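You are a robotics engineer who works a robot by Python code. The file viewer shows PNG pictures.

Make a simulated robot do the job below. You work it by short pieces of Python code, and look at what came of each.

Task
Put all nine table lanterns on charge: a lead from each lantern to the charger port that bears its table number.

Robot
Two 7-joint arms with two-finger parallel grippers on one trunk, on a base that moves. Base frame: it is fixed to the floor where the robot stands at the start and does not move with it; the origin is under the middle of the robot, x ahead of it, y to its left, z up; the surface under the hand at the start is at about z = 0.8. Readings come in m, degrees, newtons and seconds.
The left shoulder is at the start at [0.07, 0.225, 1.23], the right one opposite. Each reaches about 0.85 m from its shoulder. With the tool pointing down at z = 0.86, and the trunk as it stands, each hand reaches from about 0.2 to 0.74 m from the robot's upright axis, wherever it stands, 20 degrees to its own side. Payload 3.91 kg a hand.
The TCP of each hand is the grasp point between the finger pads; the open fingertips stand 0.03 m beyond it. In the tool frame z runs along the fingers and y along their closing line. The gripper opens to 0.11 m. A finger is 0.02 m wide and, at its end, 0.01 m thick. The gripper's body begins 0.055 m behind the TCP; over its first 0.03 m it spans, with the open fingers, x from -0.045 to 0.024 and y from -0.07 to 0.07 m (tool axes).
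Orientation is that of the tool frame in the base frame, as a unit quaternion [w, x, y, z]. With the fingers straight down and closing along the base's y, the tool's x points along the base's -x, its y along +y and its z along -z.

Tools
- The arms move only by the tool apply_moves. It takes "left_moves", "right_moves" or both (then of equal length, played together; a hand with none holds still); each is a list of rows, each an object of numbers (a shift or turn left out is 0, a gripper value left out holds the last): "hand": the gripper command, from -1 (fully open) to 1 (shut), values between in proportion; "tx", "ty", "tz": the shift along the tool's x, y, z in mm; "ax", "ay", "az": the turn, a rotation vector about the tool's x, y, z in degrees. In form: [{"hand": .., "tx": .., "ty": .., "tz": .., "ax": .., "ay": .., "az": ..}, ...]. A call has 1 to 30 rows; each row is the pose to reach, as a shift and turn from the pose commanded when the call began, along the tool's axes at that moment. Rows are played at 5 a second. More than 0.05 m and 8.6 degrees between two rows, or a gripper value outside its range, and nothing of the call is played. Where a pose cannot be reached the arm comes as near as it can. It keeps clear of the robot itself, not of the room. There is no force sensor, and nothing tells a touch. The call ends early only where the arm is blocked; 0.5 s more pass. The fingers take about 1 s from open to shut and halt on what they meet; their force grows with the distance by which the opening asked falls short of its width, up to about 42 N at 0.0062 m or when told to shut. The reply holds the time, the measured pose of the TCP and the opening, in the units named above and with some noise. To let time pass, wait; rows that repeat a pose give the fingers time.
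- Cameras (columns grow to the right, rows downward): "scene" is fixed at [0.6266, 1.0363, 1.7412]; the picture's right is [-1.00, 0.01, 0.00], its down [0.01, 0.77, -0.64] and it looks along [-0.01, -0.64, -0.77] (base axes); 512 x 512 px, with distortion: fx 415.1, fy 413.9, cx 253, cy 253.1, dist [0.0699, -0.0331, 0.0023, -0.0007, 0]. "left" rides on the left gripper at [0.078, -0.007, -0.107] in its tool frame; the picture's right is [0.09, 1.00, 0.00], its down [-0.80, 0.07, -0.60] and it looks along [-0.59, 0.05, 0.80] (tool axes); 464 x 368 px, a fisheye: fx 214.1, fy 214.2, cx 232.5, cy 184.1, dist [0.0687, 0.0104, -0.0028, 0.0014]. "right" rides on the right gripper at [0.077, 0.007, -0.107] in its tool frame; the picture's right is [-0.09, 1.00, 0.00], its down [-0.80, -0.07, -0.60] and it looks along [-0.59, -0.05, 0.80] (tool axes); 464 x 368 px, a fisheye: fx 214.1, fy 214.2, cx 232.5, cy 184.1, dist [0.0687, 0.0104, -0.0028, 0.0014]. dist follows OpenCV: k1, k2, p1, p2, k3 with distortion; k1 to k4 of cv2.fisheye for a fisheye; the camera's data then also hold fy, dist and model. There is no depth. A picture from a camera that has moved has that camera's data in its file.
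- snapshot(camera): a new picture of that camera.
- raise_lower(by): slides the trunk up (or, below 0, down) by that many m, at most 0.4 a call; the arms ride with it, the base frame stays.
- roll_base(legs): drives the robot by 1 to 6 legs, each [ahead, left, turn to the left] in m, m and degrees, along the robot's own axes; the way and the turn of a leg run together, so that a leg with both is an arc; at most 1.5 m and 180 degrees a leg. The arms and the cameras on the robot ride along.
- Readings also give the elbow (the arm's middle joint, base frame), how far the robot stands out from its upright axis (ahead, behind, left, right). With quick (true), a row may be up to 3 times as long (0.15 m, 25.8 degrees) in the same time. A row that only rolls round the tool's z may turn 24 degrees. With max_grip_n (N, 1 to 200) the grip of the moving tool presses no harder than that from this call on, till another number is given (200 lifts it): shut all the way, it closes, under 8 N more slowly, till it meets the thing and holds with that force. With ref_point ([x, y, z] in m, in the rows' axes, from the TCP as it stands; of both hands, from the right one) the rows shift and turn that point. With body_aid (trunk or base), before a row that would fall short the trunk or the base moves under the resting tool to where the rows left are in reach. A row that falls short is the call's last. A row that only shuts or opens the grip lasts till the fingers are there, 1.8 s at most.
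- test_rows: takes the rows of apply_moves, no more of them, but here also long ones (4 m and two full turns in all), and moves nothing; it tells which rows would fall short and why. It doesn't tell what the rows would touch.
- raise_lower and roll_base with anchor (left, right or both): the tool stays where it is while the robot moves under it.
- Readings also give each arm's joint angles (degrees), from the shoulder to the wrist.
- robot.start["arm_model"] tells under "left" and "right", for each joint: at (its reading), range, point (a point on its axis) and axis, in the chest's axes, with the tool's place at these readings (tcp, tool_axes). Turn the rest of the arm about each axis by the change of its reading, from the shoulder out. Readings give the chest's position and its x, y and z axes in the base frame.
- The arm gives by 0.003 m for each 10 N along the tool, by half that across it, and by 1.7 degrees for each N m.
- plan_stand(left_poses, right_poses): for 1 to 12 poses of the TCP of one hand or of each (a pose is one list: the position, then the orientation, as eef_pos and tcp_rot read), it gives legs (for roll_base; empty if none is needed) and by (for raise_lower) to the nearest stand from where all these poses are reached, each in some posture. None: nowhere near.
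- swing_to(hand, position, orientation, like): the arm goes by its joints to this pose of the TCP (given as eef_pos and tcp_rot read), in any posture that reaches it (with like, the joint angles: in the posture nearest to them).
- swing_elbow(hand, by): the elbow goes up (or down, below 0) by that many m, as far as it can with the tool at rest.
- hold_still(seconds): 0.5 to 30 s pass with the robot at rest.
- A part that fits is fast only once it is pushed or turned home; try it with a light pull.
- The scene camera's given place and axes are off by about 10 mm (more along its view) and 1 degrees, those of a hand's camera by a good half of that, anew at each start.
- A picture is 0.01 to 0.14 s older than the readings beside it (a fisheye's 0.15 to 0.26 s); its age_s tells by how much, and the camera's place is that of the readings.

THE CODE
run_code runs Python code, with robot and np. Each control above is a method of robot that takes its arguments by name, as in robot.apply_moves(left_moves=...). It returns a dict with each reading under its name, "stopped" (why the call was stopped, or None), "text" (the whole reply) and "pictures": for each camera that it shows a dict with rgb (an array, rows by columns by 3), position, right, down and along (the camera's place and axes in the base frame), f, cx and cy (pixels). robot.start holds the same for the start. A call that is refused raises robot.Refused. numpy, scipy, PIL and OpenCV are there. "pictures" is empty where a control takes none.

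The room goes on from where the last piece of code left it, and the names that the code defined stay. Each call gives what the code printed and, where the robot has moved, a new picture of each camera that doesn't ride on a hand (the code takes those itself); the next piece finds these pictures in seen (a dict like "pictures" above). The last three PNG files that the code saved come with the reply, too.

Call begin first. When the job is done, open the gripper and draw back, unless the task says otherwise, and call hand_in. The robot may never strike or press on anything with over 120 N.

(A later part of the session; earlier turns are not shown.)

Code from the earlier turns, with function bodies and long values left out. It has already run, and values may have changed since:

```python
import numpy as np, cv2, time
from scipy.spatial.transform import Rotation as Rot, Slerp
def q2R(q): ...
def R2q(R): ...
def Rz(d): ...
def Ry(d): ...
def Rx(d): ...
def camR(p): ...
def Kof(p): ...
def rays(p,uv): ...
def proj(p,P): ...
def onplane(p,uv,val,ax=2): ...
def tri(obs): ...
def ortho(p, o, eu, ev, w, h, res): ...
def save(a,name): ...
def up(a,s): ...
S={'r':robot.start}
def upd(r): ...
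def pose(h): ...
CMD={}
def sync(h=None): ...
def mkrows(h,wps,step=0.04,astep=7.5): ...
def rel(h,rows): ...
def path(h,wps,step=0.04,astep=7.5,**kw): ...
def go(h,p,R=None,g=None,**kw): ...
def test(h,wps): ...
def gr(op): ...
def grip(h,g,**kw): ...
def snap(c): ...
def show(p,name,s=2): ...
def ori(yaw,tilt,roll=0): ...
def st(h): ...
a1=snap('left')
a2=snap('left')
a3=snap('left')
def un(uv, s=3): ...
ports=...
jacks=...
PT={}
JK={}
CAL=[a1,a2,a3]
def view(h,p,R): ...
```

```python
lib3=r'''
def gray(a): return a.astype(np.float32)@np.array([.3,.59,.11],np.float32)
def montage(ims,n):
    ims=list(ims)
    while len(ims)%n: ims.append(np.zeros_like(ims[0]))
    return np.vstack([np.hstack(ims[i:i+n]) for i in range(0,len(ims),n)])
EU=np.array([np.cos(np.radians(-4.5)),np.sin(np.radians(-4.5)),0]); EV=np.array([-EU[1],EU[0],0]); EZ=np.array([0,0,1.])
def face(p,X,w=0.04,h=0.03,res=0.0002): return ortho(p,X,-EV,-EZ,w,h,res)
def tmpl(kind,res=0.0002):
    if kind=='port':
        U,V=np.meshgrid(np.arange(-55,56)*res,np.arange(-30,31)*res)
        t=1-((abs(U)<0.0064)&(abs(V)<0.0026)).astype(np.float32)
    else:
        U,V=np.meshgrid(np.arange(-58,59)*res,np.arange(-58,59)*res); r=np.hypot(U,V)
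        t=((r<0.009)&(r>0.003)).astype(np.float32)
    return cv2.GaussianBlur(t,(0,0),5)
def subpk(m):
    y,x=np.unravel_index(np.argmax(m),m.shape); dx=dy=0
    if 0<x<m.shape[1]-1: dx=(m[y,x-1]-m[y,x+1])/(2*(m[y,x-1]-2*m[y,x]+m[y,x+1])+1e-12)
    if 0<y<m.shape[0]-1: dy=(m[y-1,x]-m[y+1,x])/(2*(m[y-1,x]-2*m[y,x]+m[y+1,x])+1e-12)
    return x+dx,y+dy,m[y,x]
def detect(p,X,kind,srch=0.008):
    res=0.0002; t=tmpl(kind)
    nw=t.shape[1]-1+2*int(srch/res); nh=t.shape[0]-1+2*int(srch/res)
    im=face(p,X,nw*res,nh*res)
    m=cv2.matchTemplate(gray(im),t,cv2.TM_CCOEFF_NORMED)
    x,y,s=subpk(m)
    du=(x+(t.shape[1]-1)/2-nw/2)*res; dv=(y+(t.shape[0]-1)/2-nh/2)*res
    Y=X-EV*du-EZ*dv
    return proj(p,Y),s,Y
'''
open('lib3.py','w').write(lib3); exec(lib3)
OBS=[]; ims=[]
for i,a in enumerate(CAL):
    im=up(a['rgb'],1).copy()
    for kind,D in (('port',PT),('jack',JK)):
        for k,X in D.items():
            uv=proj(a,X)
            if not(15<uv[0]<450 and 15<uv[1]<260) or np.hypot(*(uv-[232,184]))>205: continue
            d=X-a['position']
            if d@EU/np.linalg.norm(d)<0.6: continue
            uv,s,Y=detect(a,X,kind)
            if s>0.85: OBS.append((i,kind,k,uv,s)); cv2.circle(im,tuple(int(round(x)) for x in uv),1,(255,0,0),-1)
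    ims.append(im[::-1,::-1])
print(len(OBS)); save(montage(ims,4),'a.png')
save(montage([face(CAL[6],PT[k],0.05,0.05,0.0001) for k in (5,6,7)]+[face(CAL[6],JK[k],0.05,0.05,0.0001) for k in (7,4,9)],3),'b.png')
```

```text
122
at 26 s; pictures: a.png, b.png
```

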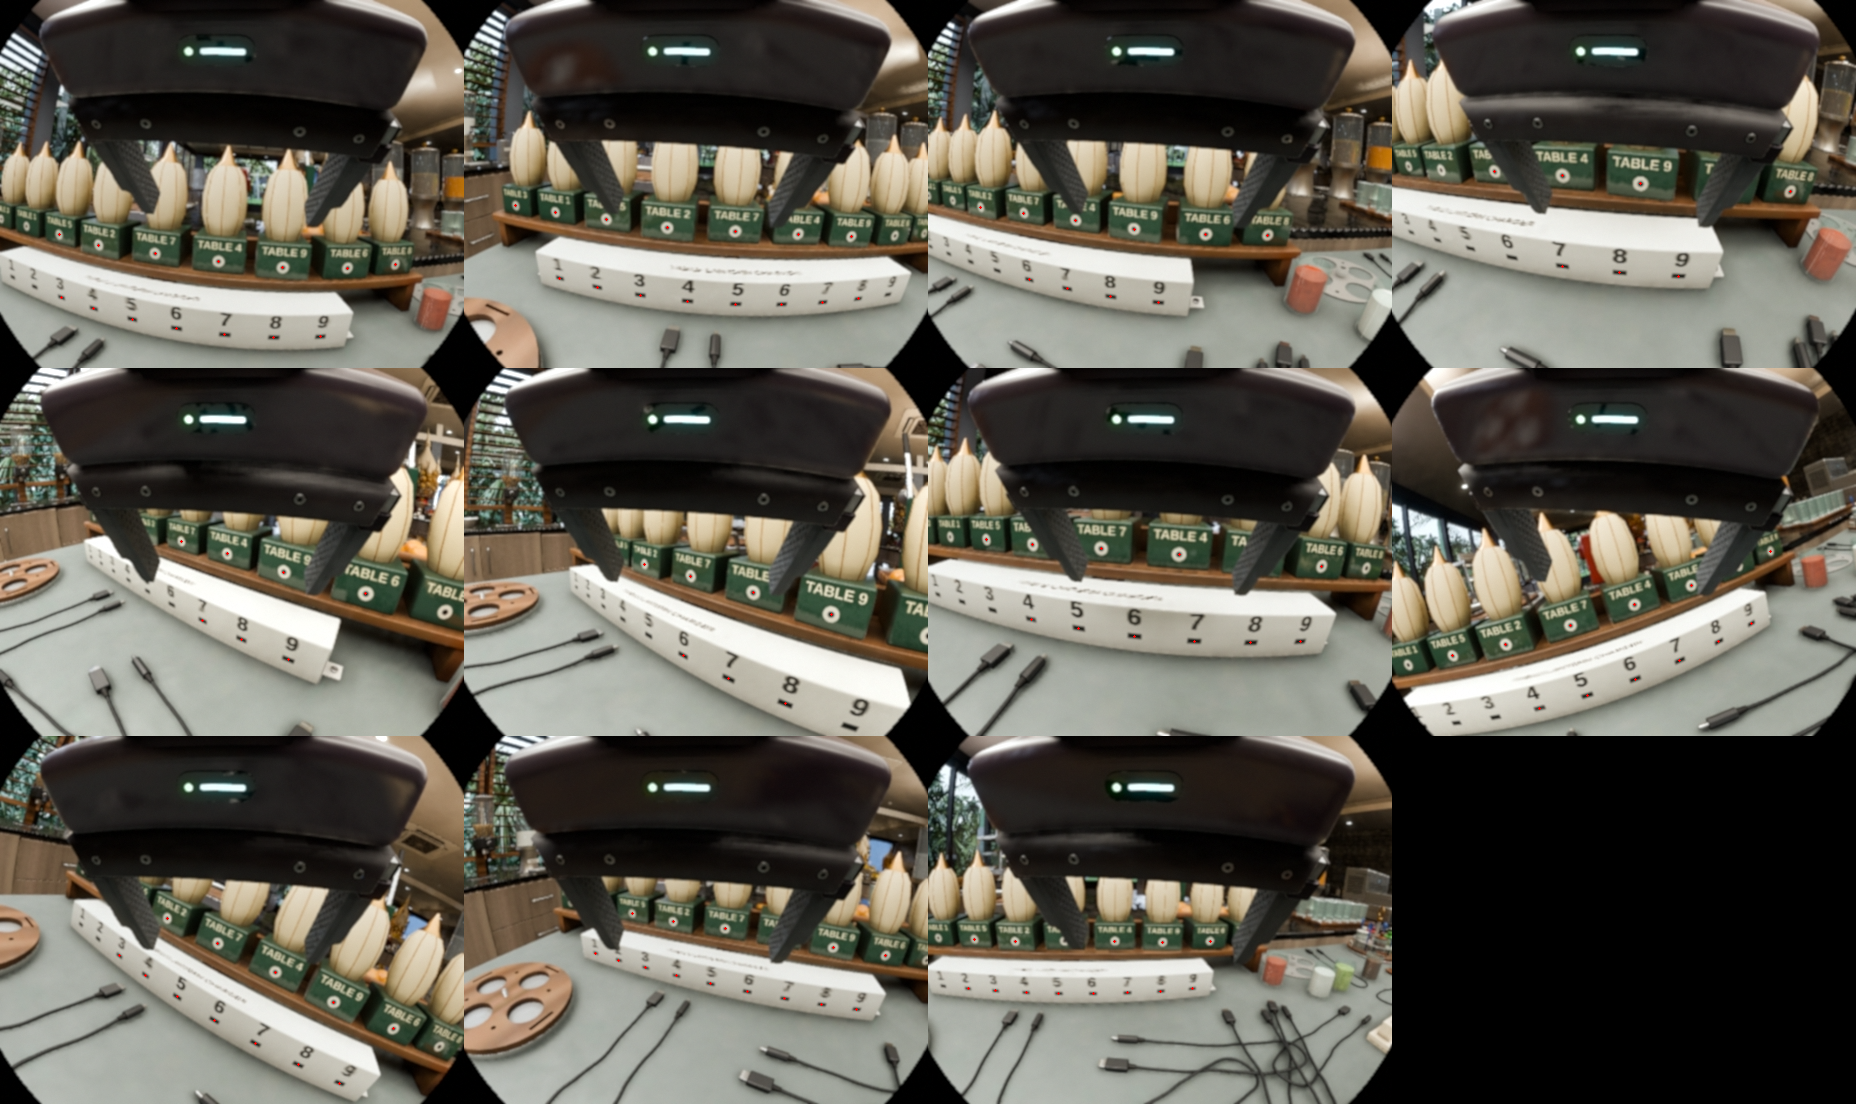

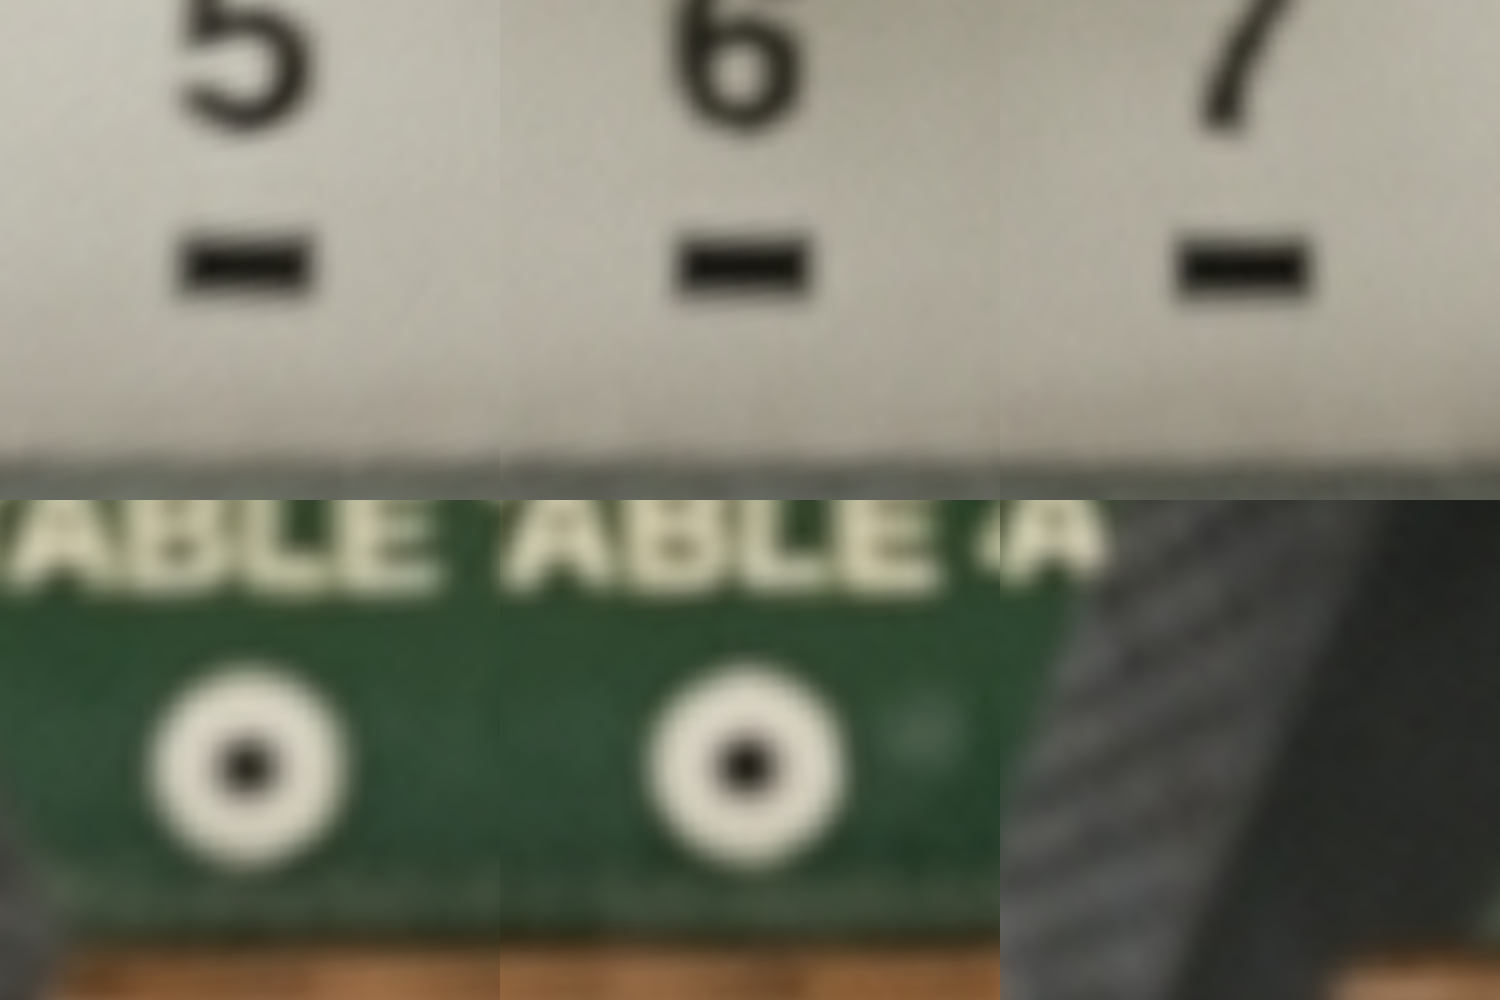

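```python
lib3=lib3.replace('0.0064','0.0067').replace('0.0026','0.003').replace('r<0.009','r<0.0100').replace('r>0.003)','r>0.0033)').replace('-58,59','-62,63').replace('-30,31','-36,37')
open('lib3.py','w').write(lib3); exec(lib3)
from scipy.optimize import least_squares
def collect(CAL,fix=lambda a:a,srch=0.005):
    OBS=[]
    for i,a in enumerate(CAL):
        a=fix(a)
        for kind,D in (('port',PT),('jack',JK)):
            for k,X in D.items():
                uv=proj(a,X)
                if not(15<uv[0]<450 and 15<uv[1]<260) or np.hypot(*(uv-[232,184]))>205: continue
                d=X-a['position']
                if d@EU/np.linalg.norm(d)<0.6: continue
                uv,s,Y=detect(a,X,kind,srch)
                if s>0.87: OBS.append((i,kind,k,uv,s))
    return OBS
OBS=collect(CAL); print(len(OBS))
def setcam(a,pos,R):
    b=dict(a); b['position']=pos; b['right'],b['down'],b['along']=R.T; return b
keys=[('port',k) for k in PT]+[('jack',k) for k in JK]
X0=np.array([PT[k] for k in PT]+[JK[k] for k in JK])
tc0=np.array([0.078,-0.007,-0.107]); Rc0=CAL[0]['R'].T@camR(CAL[0])
def camA(a,x): return setcam(a,a['position']+camR(a)@x[:3],camR(a)@Rot.from_rotvec(x[3:6]).as_matrix())
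def camB(a,x): return setcam(a,a['tcp']+a['R']@(tc0+Rc0@x[:3]),a['R']@Rc0@Rot.from_rotvec(x[3:6]).as_matrix())
def fit(camf,CAL,OBS):
    def f(x):
        cs=[camf(a,x) for a in CAL]; X=x[6:].reshape(-1,3)
        return np.concatenate([proj(cs[i],X[keys.index((kind,k))])-uv for i,kind,k,uv,s in OBS]+[(X-X0).ravel()*0.1])
    s=least_squares(f,np.r_[np.zeros(6),X0.ravel()],loss='soft_l1',f_scale=0.3,x_scale=0.001)
    e=s.fun[:2*len(OBS)].reshape(-1,2)
    print('rms',np.sqrt((e**2).mean()),'t mm',s.x[:3]*1000,'deg',np.degrees(s.x[3:6]))
    idx=np.array([o[0] for o in OBS]); print(np.array([e[idx==i].mean(0) for i in range(len(CAL))]).round(2).T)
    return s.x
xA=fit(camA,CAL,OBS); xB=fit(camB,CAL,OBS)
print(xA[6:].reshape(-1,3))
for a in CAL: print((a['R'].T@(a['position']-a['tcp'])*1000).round(1), (a['position']-a['tcp']-a['R']@tc0)*1000, ((a['position']-a['cmd'][0]-a['cmd'][1]@tc0)*1000 if 'cmd' in a else ''))
```

```text
122
rms 0.5571152853370123 t mm [-1.2056  2.0435 -0.0326] deg [-0.2314  0.3241 -0.0619]
[[-0.74 -0.04 -0.14 -0.14  0.4  -0.04 -0.26  0.32  0.63  0.11 -0.05]
 [ 0.7  -0.86 -1.26  0.11  0.68 -0.03  0.39 -0.49 -0.31  0.57 -0.05]]
rms 0.5266699978461113 t mm [-3.6207  2.1343 -1.0144] deg [-0.1875  0.5452 -0.1787]
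[[ 0.06  0.45  0.27 -1.21  0.12  0.31 -0.44  0.31 -0.15 -0.01 -0.3 ]
 [-0.35 -0.4  -1.38  0.26 -0.03 -0.03  0.23  0.09  0.82  0.19  0.02]]
[[0.759  0.8097 0.8149]
 [0.7461 0.7415 0.8214]
 [0.7381 0.6788 0.8235]
 [0.7318 0.6178 0.8244]
 [0.727  0.558  0.8245]
 [0.7227 0.4981 0.8246]
 [0.7191 0.4382 0.8238]
 [0.7151 0.3783 0.8233]
 [0.7118 0.3176 0.8219]
 [0.842  0.9599 0.8931]
 [0.8346 0.8572 0.8929]
 [0.8232 0.7531 0.8925]
 [0.8077 0.6529 0.8927]
 [0.808  0.5521 0.8923]
 [0.8011 0.4522 0.892 ]
 [0.7862 0.3574 0.8915]
 [0.7819 0.2509 0.8899]
 [0.7812 0.1499 0.8905]]
[  79.    -6.3 -107.6] [-0.9882  0.7901 -0.4925] 
[  76.    -6.2 -106.7] [1.688  0.6793 1.1584] 
[  78.6   -6.3 -108.1] [-1.2069  0.8055  0.3568] 
[  77.    -7.8 -106.8] [ 0.8812 -0.887   0.281 ] [ 1.226  -0.2191  2.1353]
[  78.    -7.6 -107.5] [-0.0295 -0.6813  0.3988] [-1.3283 -2.0159  2.8897]
[  77.    -7.6 -107.2] [ 0.7951 -0.213   0.9015] [0.5889 0.0696 3.2939]
[  77.3   -7.  -106.6] [ 0.798  -0.0659  0.1285] [0.9827 0.5941 1.0707]
[  77.3   -7.2 -105.7] [ 1.3438 -0.543  -0.2785] [ 0.1044 -1.5293  1.0581]
[  76.1   -8.7 -106.3] [ 2.136  -0.8816  1.2651] [ 1.6586 -1.0068  2.4345]
[  76.5   -8.5 -105.9] [ 2.0711 -1.1182 -0.0811] [ 1.4479 -2.354   1.8897]
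[  77.5   -6.5 -106.5] [ 0.8105  0.1899 -0.0306] [-0.4274 -2.2819  1.4707]
at 26 s; pictures: none, as the robot has not moved
```

```python
def fit2(CAL,OBS,intr=False,sp=0.0008,sr=0.1,base=camA,verbose=True):
    n=len(CAL); jk=list(JK)
    def unpack(x):
        m=x[:6]; pl=x[6:11]; zj=x[11]; J=x[12:30].reshape(9,2); it=x[30:35]; d=x[35:].reshape(n,6)
        P={('port',k):pl[:3]+(5-k)*pl[4]*np.array([-np.sin(pl[3]),np.cos(pl[3]),0]) for k in range(1,10)}
        P.update({('jack',k):np.r_[J[j],zj] for j,k in enumerate(jk)})
        cs=[]
        for a,dd in zip(CAL,d):
            b=base(a,m); b=setcam(b,b['position']+dd[:3],Rot.from_rotvec(dd[3:]).as_matrix()@camR(b))
            b['f']=a['f']*(1+it[0]); b['fy']=a['fy']*(1+it[0]); b['cx']=a['cx']+it[1]*200; b['cy']=a['cy']+it[2]*200; b['dist']=a['dist']+np.r_[it[3:5],0,0]
            cs.append(b)
        return m,P,it,d,cs
    def f(x):
        m,P,it,d,cs=unpack(x)
        return np.concatenate([(proj(cs[i],P[(kind,k)])-uv)/0.1 for i,kind,k,uv,s in OBS]+[d[:,:3].ravel()/sp,np.degrees(d[:,3:]).ravel()/sr,it*(10 if intr else 1e6)])
    x0=np.r_[np.zeros(6),PT[5],np.radians(-4.5),0.06,0.89,np.array([JK[k][:2] for k in jk]).ravel(),np.zeros(5),np.zeros(6*n)]
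    s=least_squares(f,x0,loss='soft_l1',f_scale=2,x_scale=0.001)
    m,P,it,d,cs=unpack(s.x); e=s.fun[:2*len(OBS)].reshape(-1,2)*0.1
    print('rms',np.sqrt((e**2).mean()),'cost',s.cost,'t mm',m[:3]*1000,'deg',np.degrees(m[3:6]),'intr',it,'line',s.x[6:12],np.degrees(s.x[9]))
    if verbose: print(np.c_[d[:,:3]*1000,np.degrees(d[:,3:])].round(2))
    return m,P,it,d,cs,e
o=fit2(CAL,OBS); o2=fit2(CAL,OBS,True); o3=fit2(CAL,OBS,True,base=camB)
```

```text
rms 0.04084188860252215 cost 38.947991098164394 t mm [-0.9537  1.525  -0.5097] deg [-0.2482  0.2913 -0.2558] intr [ 0. -0. -0. -0. -0.] line [ 0.7271  0.5575  0.8235 -0.0715  0.0601  0.8918] -4.0958509226979025
[[ 0.7  -0.96  0.19 -0.02 -0.15  0.  ]
 [-0.11  0.58 -2.35  0.01 -0.04 -0.24]
 [ 0.5   0.01 -1.8   0.03  0.01 -0.01]
 [-0.35 -0.74  0.52  0.07 -0.01 -0.  ]
 [ 1.15  1.16  0.38 -0.03  0.01  0.09]
 [-0.19 -0.38 -0.09  0.01  0.02  0.06]
 [-0.3  -0.99  0.96 -0.01  0.03  0.03]
 [-0.04  0.26 -0.2  -0.05  0.04  0.01]
 [-1.11  0.49  0.25 -0.02  0.13  0.04]
 [-0.79  0.53  0.85 -0.01 -0.03 -0.05]
 [ 0.59 -0.02 -0.07 -0.   -0.   -0.05]]
rms 0.03965556710871814 cost 37.20670923776832 t mm [-1.2818  1.1325 -0.7556] deg [-0.2109  0.1639 -0.2737] intr [ 0.0015 -0.0032 -0.0011 -0.0008 -0.0003] line [ 0.7272  0.5574  0.8232 -0.0716  0.0601  0.8915] -4.101366553624443
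[[ 0.69 -0.96  0.18 -0.03 -0.14  0.  ]
 [-0.08  0.57 -2.34  0.02 -0.03 -0.24]
 [ 0.39  0.03 -1.79  0.01  0.   -0.02]
 [-0.27 -0.74  0.54  0.07 -0.02  0.01]
 [ 1.11  1.19  0.39 -0.04  0.01  0.08]
 [-0.15 -0.31 -0.14  0.01  0.01  0.06]
 [-0.23 -0.96  0.96 -0.    0.03  0.03]
 [-0.    0.22 -0.1  -0.04  0.06  0.01]
 [-1.12  0.47  0.2  -0.02  0.13  0.05]
 [-0.79  0.36  0.84  0.   -0.02 -0.04]
 [ 0.44  0.08 -0.08 -0.   -0.01 -0.07]]
rms 0.03904121374427574 cost 35.98307720383106 t mm [-2.2102  1.9184 -2.1793] deg [-0.294   0.3346 -0.3196] intr [ 0.0018 -0.0027 -0.0005 -0.0007 -0.0004] line [ 0.7254  0.5575  0.8234 -0.0692  0.0603  0.8918] -3.9656188364451137
[[-0.75 -0.15 -0.26  0.04 -0.03  0.  ]
 [ 0.53  1.79 -1.45  0.05 -0.06 -0.25]
 [-0.92  0.51 -1.57  0.06  0.03  0.  ]
 [ 0.07 -1.56  0.27 -0.05 -0.    0.02]
 [ 0.27  0.64  0.29 -0.06  0.03  0.07]
 [-0.44  0.16  0.29  0.1   0.    0.07]
 [-0.1  -0.74  0.72 -0.16  0.02  0.01]
 [ 0.85 -0.12 -0.11  0.01  0.04  0.05]
 [ 0.19 -0.14  1.32  0.04 -0.05  0.04]
 [-0.18 -0.17  0.32 -0.02  0.03  0.03]
 [ 0.42 -0.07 -0.27 -0.01  0.02 -0.06]]
at 26 s; pictures: none, as the robot has not moved
```

```python
import datetime; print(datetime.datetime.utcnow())
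def nomR(sgn):
    return Rz(-5*sgn)@np.array([[0,-np.cos(np.radians(36.4)),-np.sin(np.radians(36.4))],[1,0,0],[0,-np.sin(np.radians(36.4)),np.cos(np.radians(36.4))]])
Rs=Rot.from_matrix([a['R'].T@camR(a) for a in CAL]).mean().as_matrix(); print(Rs.T, nomR(1).T)
NOM={'left':(np.array([0.0775,-0.007,-0.107]),Rs),'right':(np.array([0.0775,0.007,-0.107]),np.diag([1,-1,1])@Rs@np.diag([-1,1,1]))}
print(NOM['right'][1].T)
MNT={'left':np.r_[np.array([-1.3,1.6,-1.0])/1000,np.radians([-0.26,0.30,-0.27])],'right':np.zeros(6)}
def fused(a):
    t,Rn=NOM[a['h']]; R=camR(a); U,_,Vt=np.linalg.svd(R); R=U@Vt
    Rt=R@Rn.T
    pos=0.5*(a['position']+a['tcp']+Rt@t)
    return setcam(a,pos,R)
def camF(a,x): return camA(fused(a),x)
def fix(a):
    if a.get('fixed'): return a
    b=camF(a,MNT[a['h']]); b['fixed']=True; b['raw']=a; return b
o4=fit2(CAL[3:]+CAL[:1],[((i-3) if i>=3 else 8,)+tuple(r) for i,*r in OBS if i>=3 or i==0],sp=0.0005,sr=0.05,base=camF)
SV=[]
for p in ([0.50,0.45,0.92],[0.47,0.33,0.92],[0.47,0.24,0.92],[0.55,0.24,0.93]):
    R=ori(-4.5,-12); t=test('left',[(p,R)])
    if 'every row' not in t: print(p,t); continue
    SV.append(fix(view('left',p,R))); st('left')
def top(a,c,w,h,res,z=0.803): return ortho(a,[c[0],c[1],z],[0,-1,0],[-1,0,0],w,h,res)
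save(top(SV[1],[0.52,0.33],0.55,0.36,0.0003),'a.png'); save(top(SV[2],[0.5,0.24],0.4,0.33,0.00025),'b.png'); save(top(SV[3],[0.53,0.22],0.4,0.33,0.00025),'c.png')
```

```text
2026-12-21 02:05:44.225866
[[ 0.0878  0.9961 -0.0006]
 [-0.8009  0.0702 -0.5947]
 [-0.5924  0.0527  0.804 ]] [[ 0.0872  0.9962  0.    ]
 [-0.8018  0.0702 -0.5934]
 [-0.5912  0.0517  0.8049]]
[[-0.0878  0.9961  0.0006]
 [-0.8009 -0.0702 -0.5947]
 [-0.5924 -0.0527  0.804 ]]
rms 0.0429329071685626 cost 30.239661298909333 t mm [-1.6759  1.577  -1.042 ] deg [-0.2436  0.4173 -0.2845] intr [ 0. -0. -0. -0. -0.] line [ 0.7269  0.5579  0.8228 -0.0694  0.0603  0.8914] -3.9781027539705347
[[ 0.04 -0.95  0.15  0.03 -0.01 -0.03]
 [ 0.74  0.71  0.04 -0.03  0.    0.05]
 [-0.31 -0.13 -0.15  0.02  0.01  0.02]
 [-0.16 -0.59  0.37 -0.01  0.01  0.01]
 [ 0.33  0.5  -0.65 -0.01  0.03  0.01]
 [-0.69  0.3   0.25 -0.01  0.03  0.03]
 [-0.6   0.34  0.4  -0.01 -0.02 -0.04]
 [ 0.5  -0.   -0.39  0.    0.01 -0.04]
 [ 0.14 -0.32 -0.1   0.01 -0.06 -0.01]]
left [0.4995 0.4494 0.9224] err mm [-0.5 -0.6  2.4] deg [ 0.08 -0.06 -0.23] op 0.11 q [-58.0, 145.2, 10.6, 76.8, -47.4, 43.4, 119.4] t 28.3
left [0.4709 0.3293 0.9196] err mm [ 0.9 -0.7 -0.4] deg [ 0.08 -0.06 -0.23] op 0.11 q [-57.2, 142.6, 27.5, 93.7, -57.2, 31.1, 131.7] t 30.3
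left [0.4691 0.2385 0.9206] err mm [-0.9 -1.5  0.6] deg [ 0.09 -0.06 -0.12] op 0.11 q [-64.7, 146.6, 42.6, 95.6, -63.3, 27.0, 141.1] t 31.9
[0.55, 0.24, 0.93] left hand would fall short: row 1 (row 1: joint 1, 2 at its end (1 is at the shoulder); short by 0.072 m and 0.0 degrees; another posture of the arm reaches the last pose; with body_aid the robot looks for a place from which the rows are in reach)
Traceback (most recent call last):
  File "code11", line 25, in <module>
    save(top(SV[1],[0.52,0.33],0.55,0.36,0.0003),'a.png'); save(top(SV[2],[0.5,0.24],0.4,0.33,0.00025),'b.png'); save(top(SV[3],[0.53,0.22],0.4,0.33,0.00025),'c.png')
                                                                                                                          ~~^^^
IndexError: list index out of range
at 32 s; pictures: scene, a.png, b.png
```

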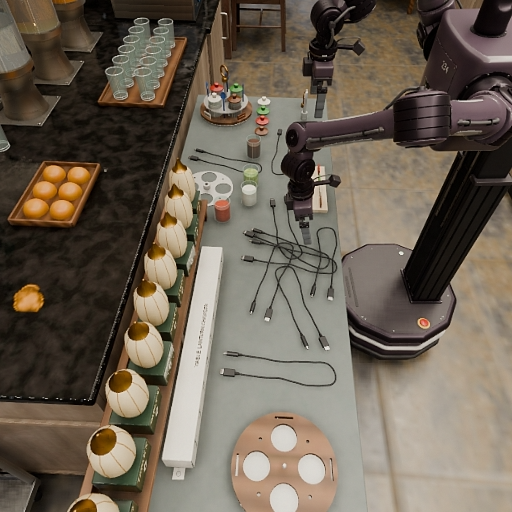

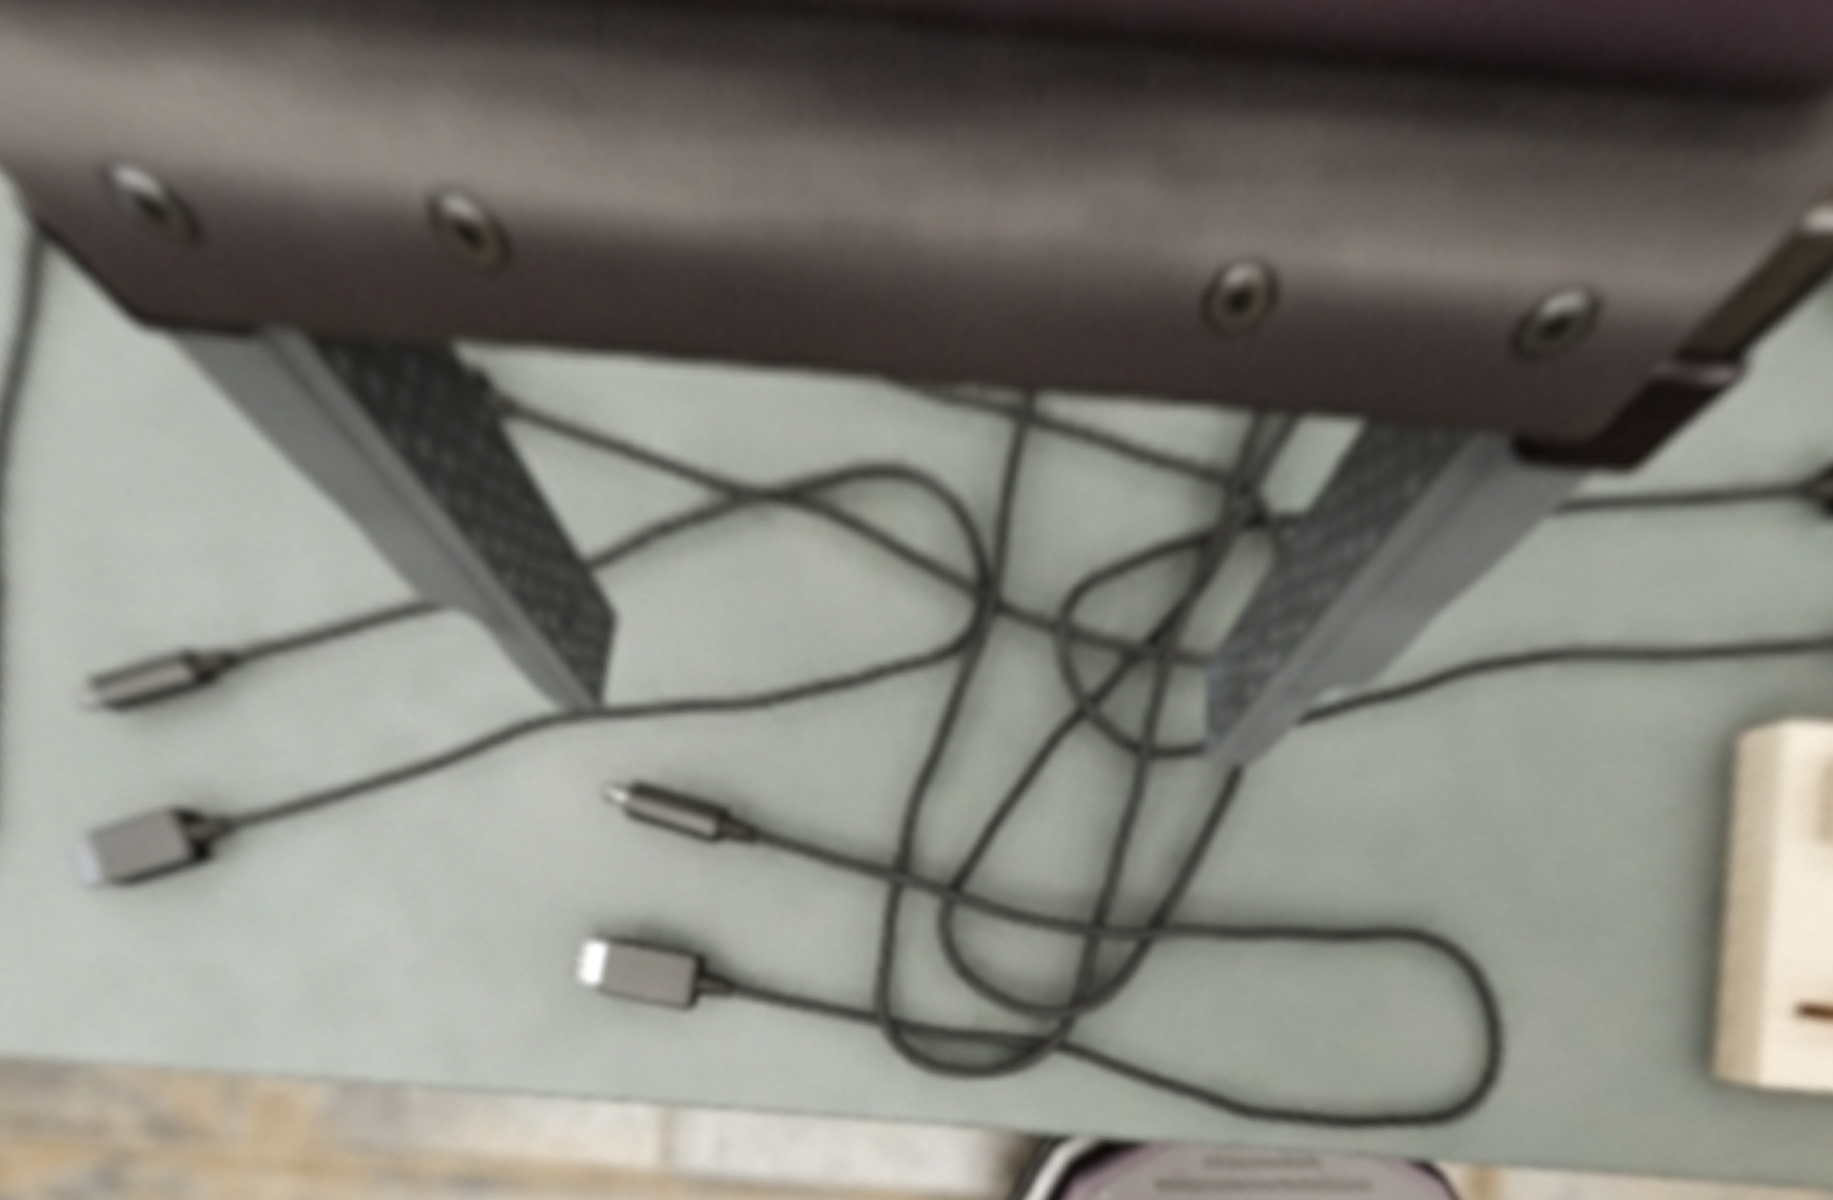

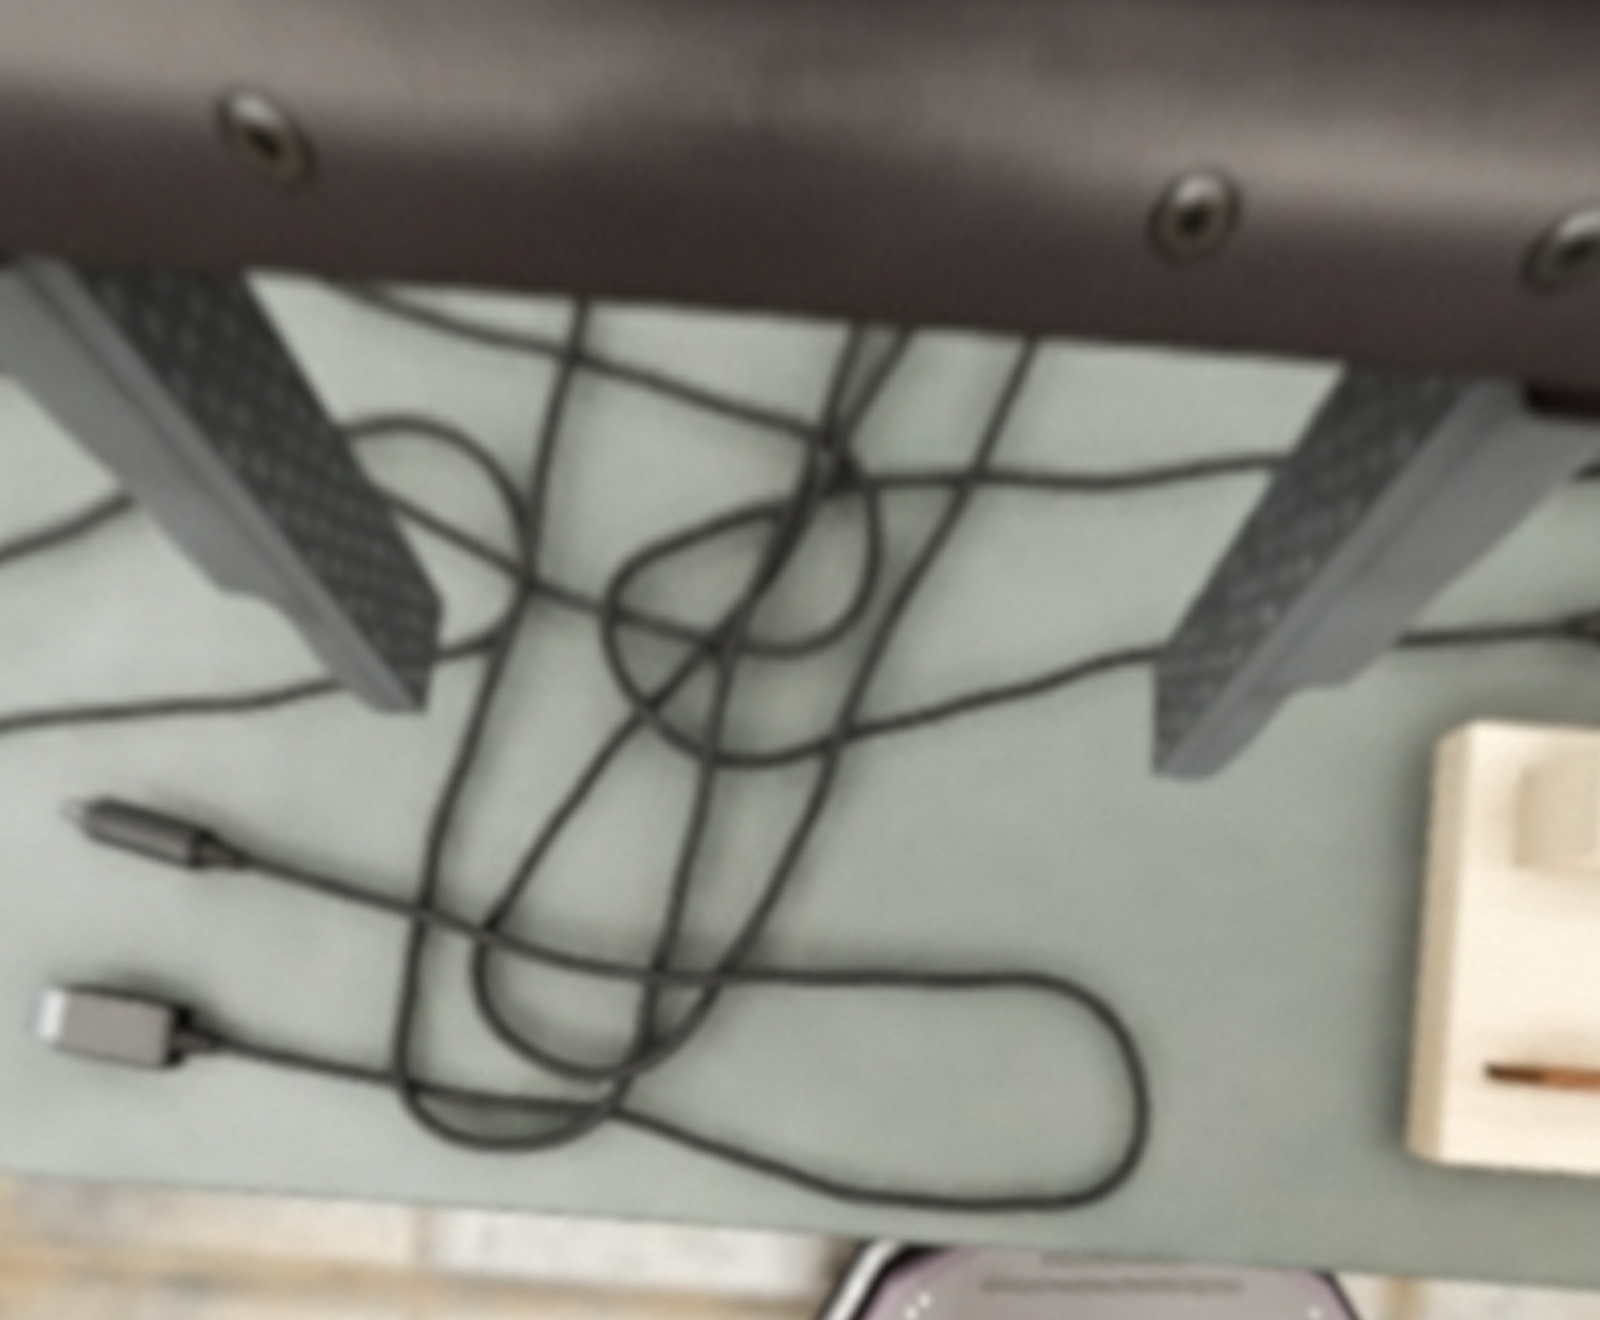

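```python
lib4=r'''
AM=robot.start['arm_model']
def rod(a,t):
    K=np.array([[0,-a[2],a[1]],[a[2],0,-a[0]],[-a[1],a[0],0]]); return np.eye(3)+np.sin(t)*K+(1-np.cos(t))*K@K
ARM={}
for h in AM:
    m=AM[h]; ax=np.array(m['axis']); ax/=np.linalg.norm(ax,axis=1)[:,None]
    U,_,Vt=np.linalg.svd(np.array(m['tool_axes']).T)
    ARM[h]=dict(at=np.array(m['at']),rng=np.array(m['range']),pt=np.array(m['point']),ax=ax,tcp=np.array(m['tcp']),R=U@Vt)
def fk(h,q):
    m=ARM[h]; R=np.eye(3); t=np.zeros(3); P=[]; A=[]
    for i in range(7):
        P.append(R@m['pt'][i]+t); A.append(R@m['ax'][i])
        Ri=rod(m['ax'][i],np.radians(q[i]-m['at'][i])); t=t+R@(m['pt'][i]-Ri@m['pt'][i]); R=R@Ri
    return R@m['tcp']+t,R@m['R'],np.array(P),np.array(A)
def chest(): 
    r=S['r']; return np.array(r['chest position']),np.array(r['chest axes']).T
def ik(h,p,R,ch,q0,it=60,cen=0.15):
    m=ARM[h]; pc=ch[1].T@(np.array(p)-ch[0]); Rc=ch[1].T@R; q=np.array(q0,float); lo,hi=m['rng'].T; mid=(lo+hi)/2; hw=(hi-lo)/2
    for k in range(it):
        x,Rr,P,A=fk(h,q); e=np.r_[pc-x,0.2*Rot.from_matrix(Rc@Rr.T).as_rotvec()]
        J=np.vstack([np.cross(A,x-P).T,0.2*A.T]); Ji=J.T@np.linalg.inv(J@J.T+1e-4*np.eye(6))
        dq=Ji@e
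        if k<it-8: dq+=(np.eye(7)-Ji@J)@(-cen*2*((q-mid)/hw)**5)
        dq=np.degrees(dq); dq*=min(1,20/(abs(dq).max()+1e-9)); q=np.clip(q+dq,lo,hi)
    return q,np.linalg.norm(e),np.minimum(q-lo,hi-q).min(),ch[0]+ch[1]@P[3]
def iks(h,p,R,ch=None,n=8,seed=0):
    ch=ch or chest(); rs=np.random.RandomState(seed); out=[]; lo,hi=ARM[h]['rng'].T
    for i in range(n):
        q,e,mg,el=ik(h,p,R,ch,lo+(hi-lo)*(0.1+0.8*rs.rand(7)))
        if e<0.001 and not any(abs(q-o[0]).max()<15 for o in out): out.append((q,mg,el))
    return sorted(out,key=lambda o:-o[1])
'''
open('lib4.py','w').write(lib4); exec(lib4)
ch=chest(); x,R,P,A=fk('left',S['r']['left_joint angles']); print(ch[0]+ch[1]@x,pose('left')[0])
YAW=-4.05
EU=np.array([np.cos(np.radians(YAW)),np.sin(np.radians(YAW)),0]); EV=np.array([-EU[1],EU[0],0])
def W(u,v,z): return u*EU+v*EV+z*EZ
def T(p): p=np.asarray(p); return np.stack([p@EU,p@EV,p[...,2]],-1)
print({k:T(v).round(3) for k,v in o4[1].items()})
for zc in (1.23,1.13):
  ch=(W(0,0,zc),Rz(YAW))
  for (u,v,z,yw,tl) in [(0.65,0.0,0.85,0,30),(0.65,0.2,0.85,0,30),(0.65,0.4,0.85,0,30),(0.73,0.2,0.92,0,30),(0.45,0.3,0.83,90,30),(0.45,0.0,0.83,90,30),(0.45,0.2,0.83,-90,30),(0.45,0.2,0.83,0,30),(0.5,0.2,1.4,0,30)]:
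    print(zc,(u,v,z,yw,tl))
    for q,mg,el in iks('left',W(u,v,z),ori(YAW+yw,tl),ch)[:2]: print('    ',q.round(0),round(mg),T(el).round(2))
```

```text
[0.4658 0.2373 0.9247] [0.4691 0.2385 0.9206]
{('port', 1): array([0.685, 0.849, 0.823]), ('port', 2): array([0.686, 0.789, 0.823]), ('port', 3): array([0.686, 0.728, 0.823]), ('port', 4): array([0.686, 0.668, 0.823]), ('port', 5): array([0.686, 0.608, 0.823]), ('port', 6): array([0.686, 0.548, 0.823]), ('port', 7): array([0.686, 0.487, 0.823]), ('port', 8): array([0.686, 0.427, 0.823]), ('port', 9): array([0.686, 0.367, 0.823]), ('jack', 3): array([0.774, 0.963, 0.891]), ('jack', 1): array([0.785, 0.86 , 0.891]), ('jack', 5): array([0.766, 0.809, 0.891]), ('jack', 2): array([0.759, 0.709, 0.891]), ('jack', 7): array([0.766, 0.608, 0.891]), ('jack', 4): array([0.767, 0.507, 0.891]), ('jack', 9): array([0.758, 0.412, 0.891]), ('jack', 6): array([0.759, 0.306, 0.891]), ('jack', 8): array([0.767, 0.205, 0.891])}
1.23 (0.65, 0.0, 0.85, 0, 30)
     [ 58.   7. -64.  57. -50. -53. 104.] 30 [0.33 0.24 1.08]
     [ 48.   5. -49.  60. -40. -63.  84.] 28 [0.3  0.23 1.04]
1.23 (0.65, 0.2, 0.85, 0, 30)
     [ 26.  11. -11.  77. -29. -69.  39.] 34 [0.21 0.28 0.97]
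     [ 59.  36. -68.  73. -52. -36. 104.] 32 [0.29 0.38 1.11]
1.23 (0.65, 0.4, 0.85, 0, 30)
     [ 62.  53. -73.  64. -46. -14.  91.] 38 [0.24 0.45 1.14]
     [ 29.   9.  24.  69. -24. -69.  -1.] 32 [0.22 0.28 0.98]
1.23 (0.73, 0.2, 0.92, 0, 30)
     [ 46.   9. -12.  58. -35. -69.  42.] 32 [0.29 0.27 1.04]
     [ 43.   4.  -6.  61. -17. -72.  21.] 27 [0.28 0.24 1.03]
1.23 (0.45, 0.3, 0.83, 90, 30)
     [   8.   27.  -24.  101.    1. -109.  108.] 6 [0.12 0.35 0.97]
     [  93.   30. -129.   92.  -79.  -12. -116.] 5 [0.33 0.36 1.23]
1.23 (0.45, 0.0, 0.83, 90, 30)
1.23 (0.45, 0.2, 0.83, -90, 30)
     [ 52.  58. -71.  94. -62.   7.  29.] 22 [0.21 0.47 1.13]
     [  10.  -18.   21.   99.   22. -113. -128.] 2 [0.13 0.14 0.95]
1.23 (0.45, 0.2, 0.83, 0, 30)
     [ 45.  60. -75. 116. -48. -50. 121.] 28 [0.19 0.47 1.12]
     [ -8.  26. -10. 117. -40. -69.  63.] 27 [0.05 0.35 0.96]
1.23 (0.5, 0.2, 1.4, 0, 30)
1.13 (0.65, 0.0, 0.85, 0, 30)
     [ 46.  -2. -30.  69. -48. -81.  77.] 21 [0.29 0.2  0.94]
     [ 39.  -5. -30.  75.  -5. -85.  36.] 18 [0.27 0.19 0.91]
1.13 (0.65, 0.2, 0.85, 0, 30)
     [ 32.   4.   1.  84. -48. -84.  46.] 27 [0.24 0.25 0.89]
     [ 28.   1.  -2.  88. -12. -86.  13.] 24 [0.22 0.23 0.88]
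1.13 (0.65, 0.4, 0.85, 0, 30)
     [ 36.  10.  28.  75. -48. -82.  19.] 33 [0.25 0.28 0.9 ]
     [ 35.   6.  28.  78. -28. -85.  -0.] 29 [0.25 0.26 0.9 ]
1.13 (0.73, 0.2, 0.92, 0, 30)
     [ 52.   5.  -2.  62. -44. -83.  43.] 28 [0.32 0.25 0.97]
     [ 48.  -0.  -2.  68.  -5. -86.   7.] 23 [0.3  0.22 0.95]
1.13 (0.45, 0.3, 0.83, 90, 30)
     [ 113.   30. -136.  104.  -80.    1. -114.] 4 [0.32 0.36 1.22]
1.13 (0.45, 0.0, 0.83, 90, 30)
1.13 (0.45, 0.2, 0.83, -90, 30)
     [ 78.  65. -88. 105. -63.  16.  41.] 21 [0.21 0.49 1.1 ]
     [-52. 132.  23. 109. -22.  29.  61.] 14 [0.24 0.44 1.24]
1.13 (0.45, 0.2, 0.83, 0, 30)
     [ -9.  -1.   1. 130. -21. -90.  19.] 14 [0.04 0.22 0.83]
     [-10.   3.  -4. 130.  -6. -90.  10.] 14 [0.04 0.24 0.83]
1.13 (0.5, 0.2, 1.4, 0, 30)
at 32 s; pictures: none, as the robot has not moved
```

```python
go('left',[0.45,0.36,1.1],ori(YAW,0)); st('left')
def swing(h,p,R,like):
    q,e,mg,el=ik(h,p,R,chest(),like,cen=0.03); print('like',q.round(0),e,mg,el)
    r=upd(robot.swing_to(hand=h,position=[float(x) for x in p],orientation=R2q(R),like=[float(x) for x in q]))
    CMD[h]=(np.array(p,float),R); st(h); return r
for h,y in (('left',0.3),('right',-0.3)):
    for q,mg,el in iks(h,[0.5,y,1.05],ori(0,20),n=14): print(h,q.round(0),round(mg),el)
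```

```text
left [0.4485 0.3587 1.1022] err mm [-1.5 -1.3  2.2] deg [ 0.11 -0.    0.04] op 0.11 q [-23.1, 131.0, 25.0, 106.3, -73.9, 33.9, 124.7] t 33.5
left [-34. 126.  33. 116. -58.   8. 143.] 21 [0.1859 0.4638 1.3732]
left [ 114.   66. -105.  113.  -79.   -3.  136.] 5 [0.1993 0.4926 1.2828]
right [-33. 125.  32. 115. -58.   8. 143.] 22 [ 0.1841 -0.4617  1.3726]
right [ 114.   66. -105.  113.  -79.   -3.  136.] 5 [ 0.1974 -0.4904  1.2815]
at 33 s; pictures: scene
```

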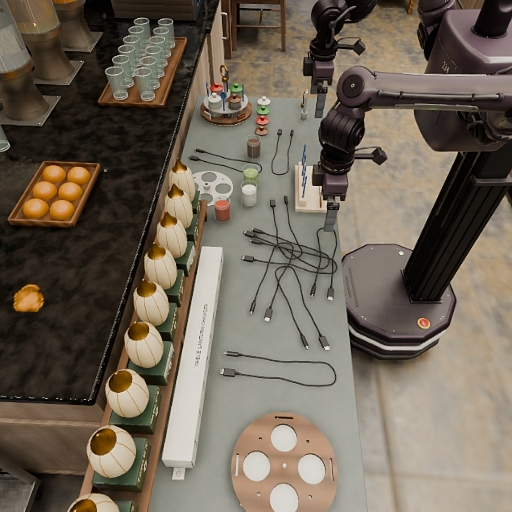

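```python
swing('left',[0.55,0.3,1.08],ori(0,55),[50,40,-60,105,-50,-45,100])
swing('right',[0.52,-0.3,1.12],ori(0,60),[50,40,-60,105,-50,-45,100])
print(S['r']['text'])
```

```text
like [ 47.  77. -41. 124. -53. -36. 116.] 1.0326269147676922e-15 19.572113670022915 [0.1375 0.5165 1.1878]
left [0.5503 0.2997 1.0798] err mm [ 0.3 -0.3 -0.2] deg [ 0.05 -0.03  0.15] op 0.11 q [46.3, 77.8, -39.1, 125.5, -54.2, -36.6, 116.9] t 36.5
like [ 47.  86. -38. 133. -51. -35. 121.] 1.1052638447706268e-14 11.032985929199356 [ 0.103  -0.5245  1.2193]
right [ 0.5195 -0.3     1.1209] err mm [-0.5  0.   0.9] deg [-0.17  0.25  0.3 ] op 0.1101 q [48.6, 87.9, -39.3, 133.8, -49.8, -34.0, 121.2] t 43.2
t: 43.2
left_eef_pos: [0.5503, 0.2983, 1.0802]
left_tcp_rot: [0.462, 0.0, 0.887, 0.001]
left_opening: 0.11
left_joint angles: [45.6, 77.8, -38.9, 125.3, -53.5, -36.5, 116.3]
left_elbow: [0.1336, 0.5163, 1.1868]
right_eef_pos: [0.5195, -0.3, 1.1209]
right_tcp_rot: [0.498, -0.003, 0.867, 0.0]
right_opening: 0.1101
right_joint angles: [48.6, 87.9, -39.3, 133.8, -49.8, -34.0, 121.2]
right_elbow: [0.1016, -0.5273, 1.2268]
trunk travel left (down, up): [-0.725, 0.215]
robot x, y, heading: [0.0025, 0.0011, 0.1]
stands out: [0.58, 0.265, 0.59, 0.593]
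chest position: [0.0032, 0.0004, 1.231]
chest axes: [[1.0, 0.0, -0.0029], [0.0, 1.0, 0.0], [0.0029, 0.0, 1.0]]
at 43 s; pictures: scene
```

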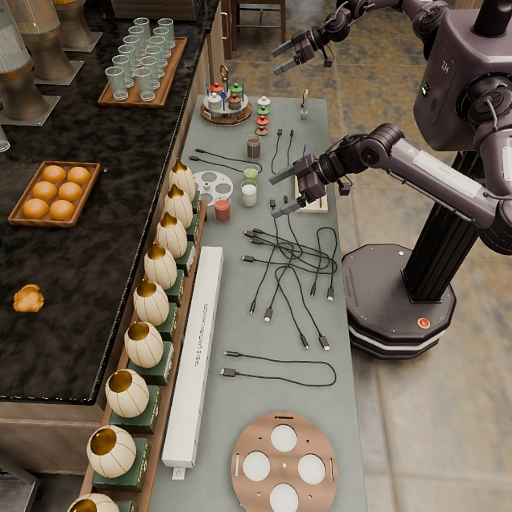

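```python
a=snap('left'); show(a,'a.png',2)
print(T(onplane(a2,un((60,760)),0.0)), T(onplane(a2,un((130,700)),0.0)))
def base_to(u,v,hd=0,**kw):
    x,y,h=S['r']['robot x, y, heading']; d=Rz(-h)@(W(u,v,0)-np.array([x,y,0])); dh=YAW+hd-h
    if abs(dh)>3 and np.linalg.norm(d)>0.03:
        d2=Rz(-dh)@d; legs=[[0,0,float(dh)],[float(d2[0]),float(d2[1]),0]]
    else:
        d2=Rz(-dh/2)@d; legs=[[float(d2[0]),float(d2[1]),float(dh)]]
    old=(x,y,h); r=upd(robot.roll_base(legs=legs,**kw)); x,y,h=r['robot x, y, heading']
    print('base',T(np.array([x,y,0]))[:2],round(h-YAW,2)); 
    for k in CMD:
        if kw.get('anchor') in (k,'both'): continue
        p,R=CMD[k]; Q=Rz(h-old[2]); CMD[k]=(Q@(p-[old[0],old[1],0])+[x,y,0],Q@R)
    return r
base_to(0,0.5); st('left'); st('right')
```

```text
[[1.7055 2.6907 0.    ]] [[2.1971 2.8928 0.    ]]
base [-0.0001  0.4987] -0.05
left [0.6039 0.7534 1.08  ] err mm [ 0.9 -2.1  0. ] deg [0.07 0.07 0.1 ] op 0.11 q [45.6, 77.8, -38.9, 125.3, -53.5, -36.5, 116.3] t 46.9
right [0.5323 0.1583 1.1188] err mm [ 3.1 -1.  -1.2] deg [ 0.05  0.1  -0.01] op 0.1101 q [48.9, 87.3, -39.1, 133.8, -51.0, -34.5, 122.1] t 46.9
at 47 s; pictures: scene, a.png
```

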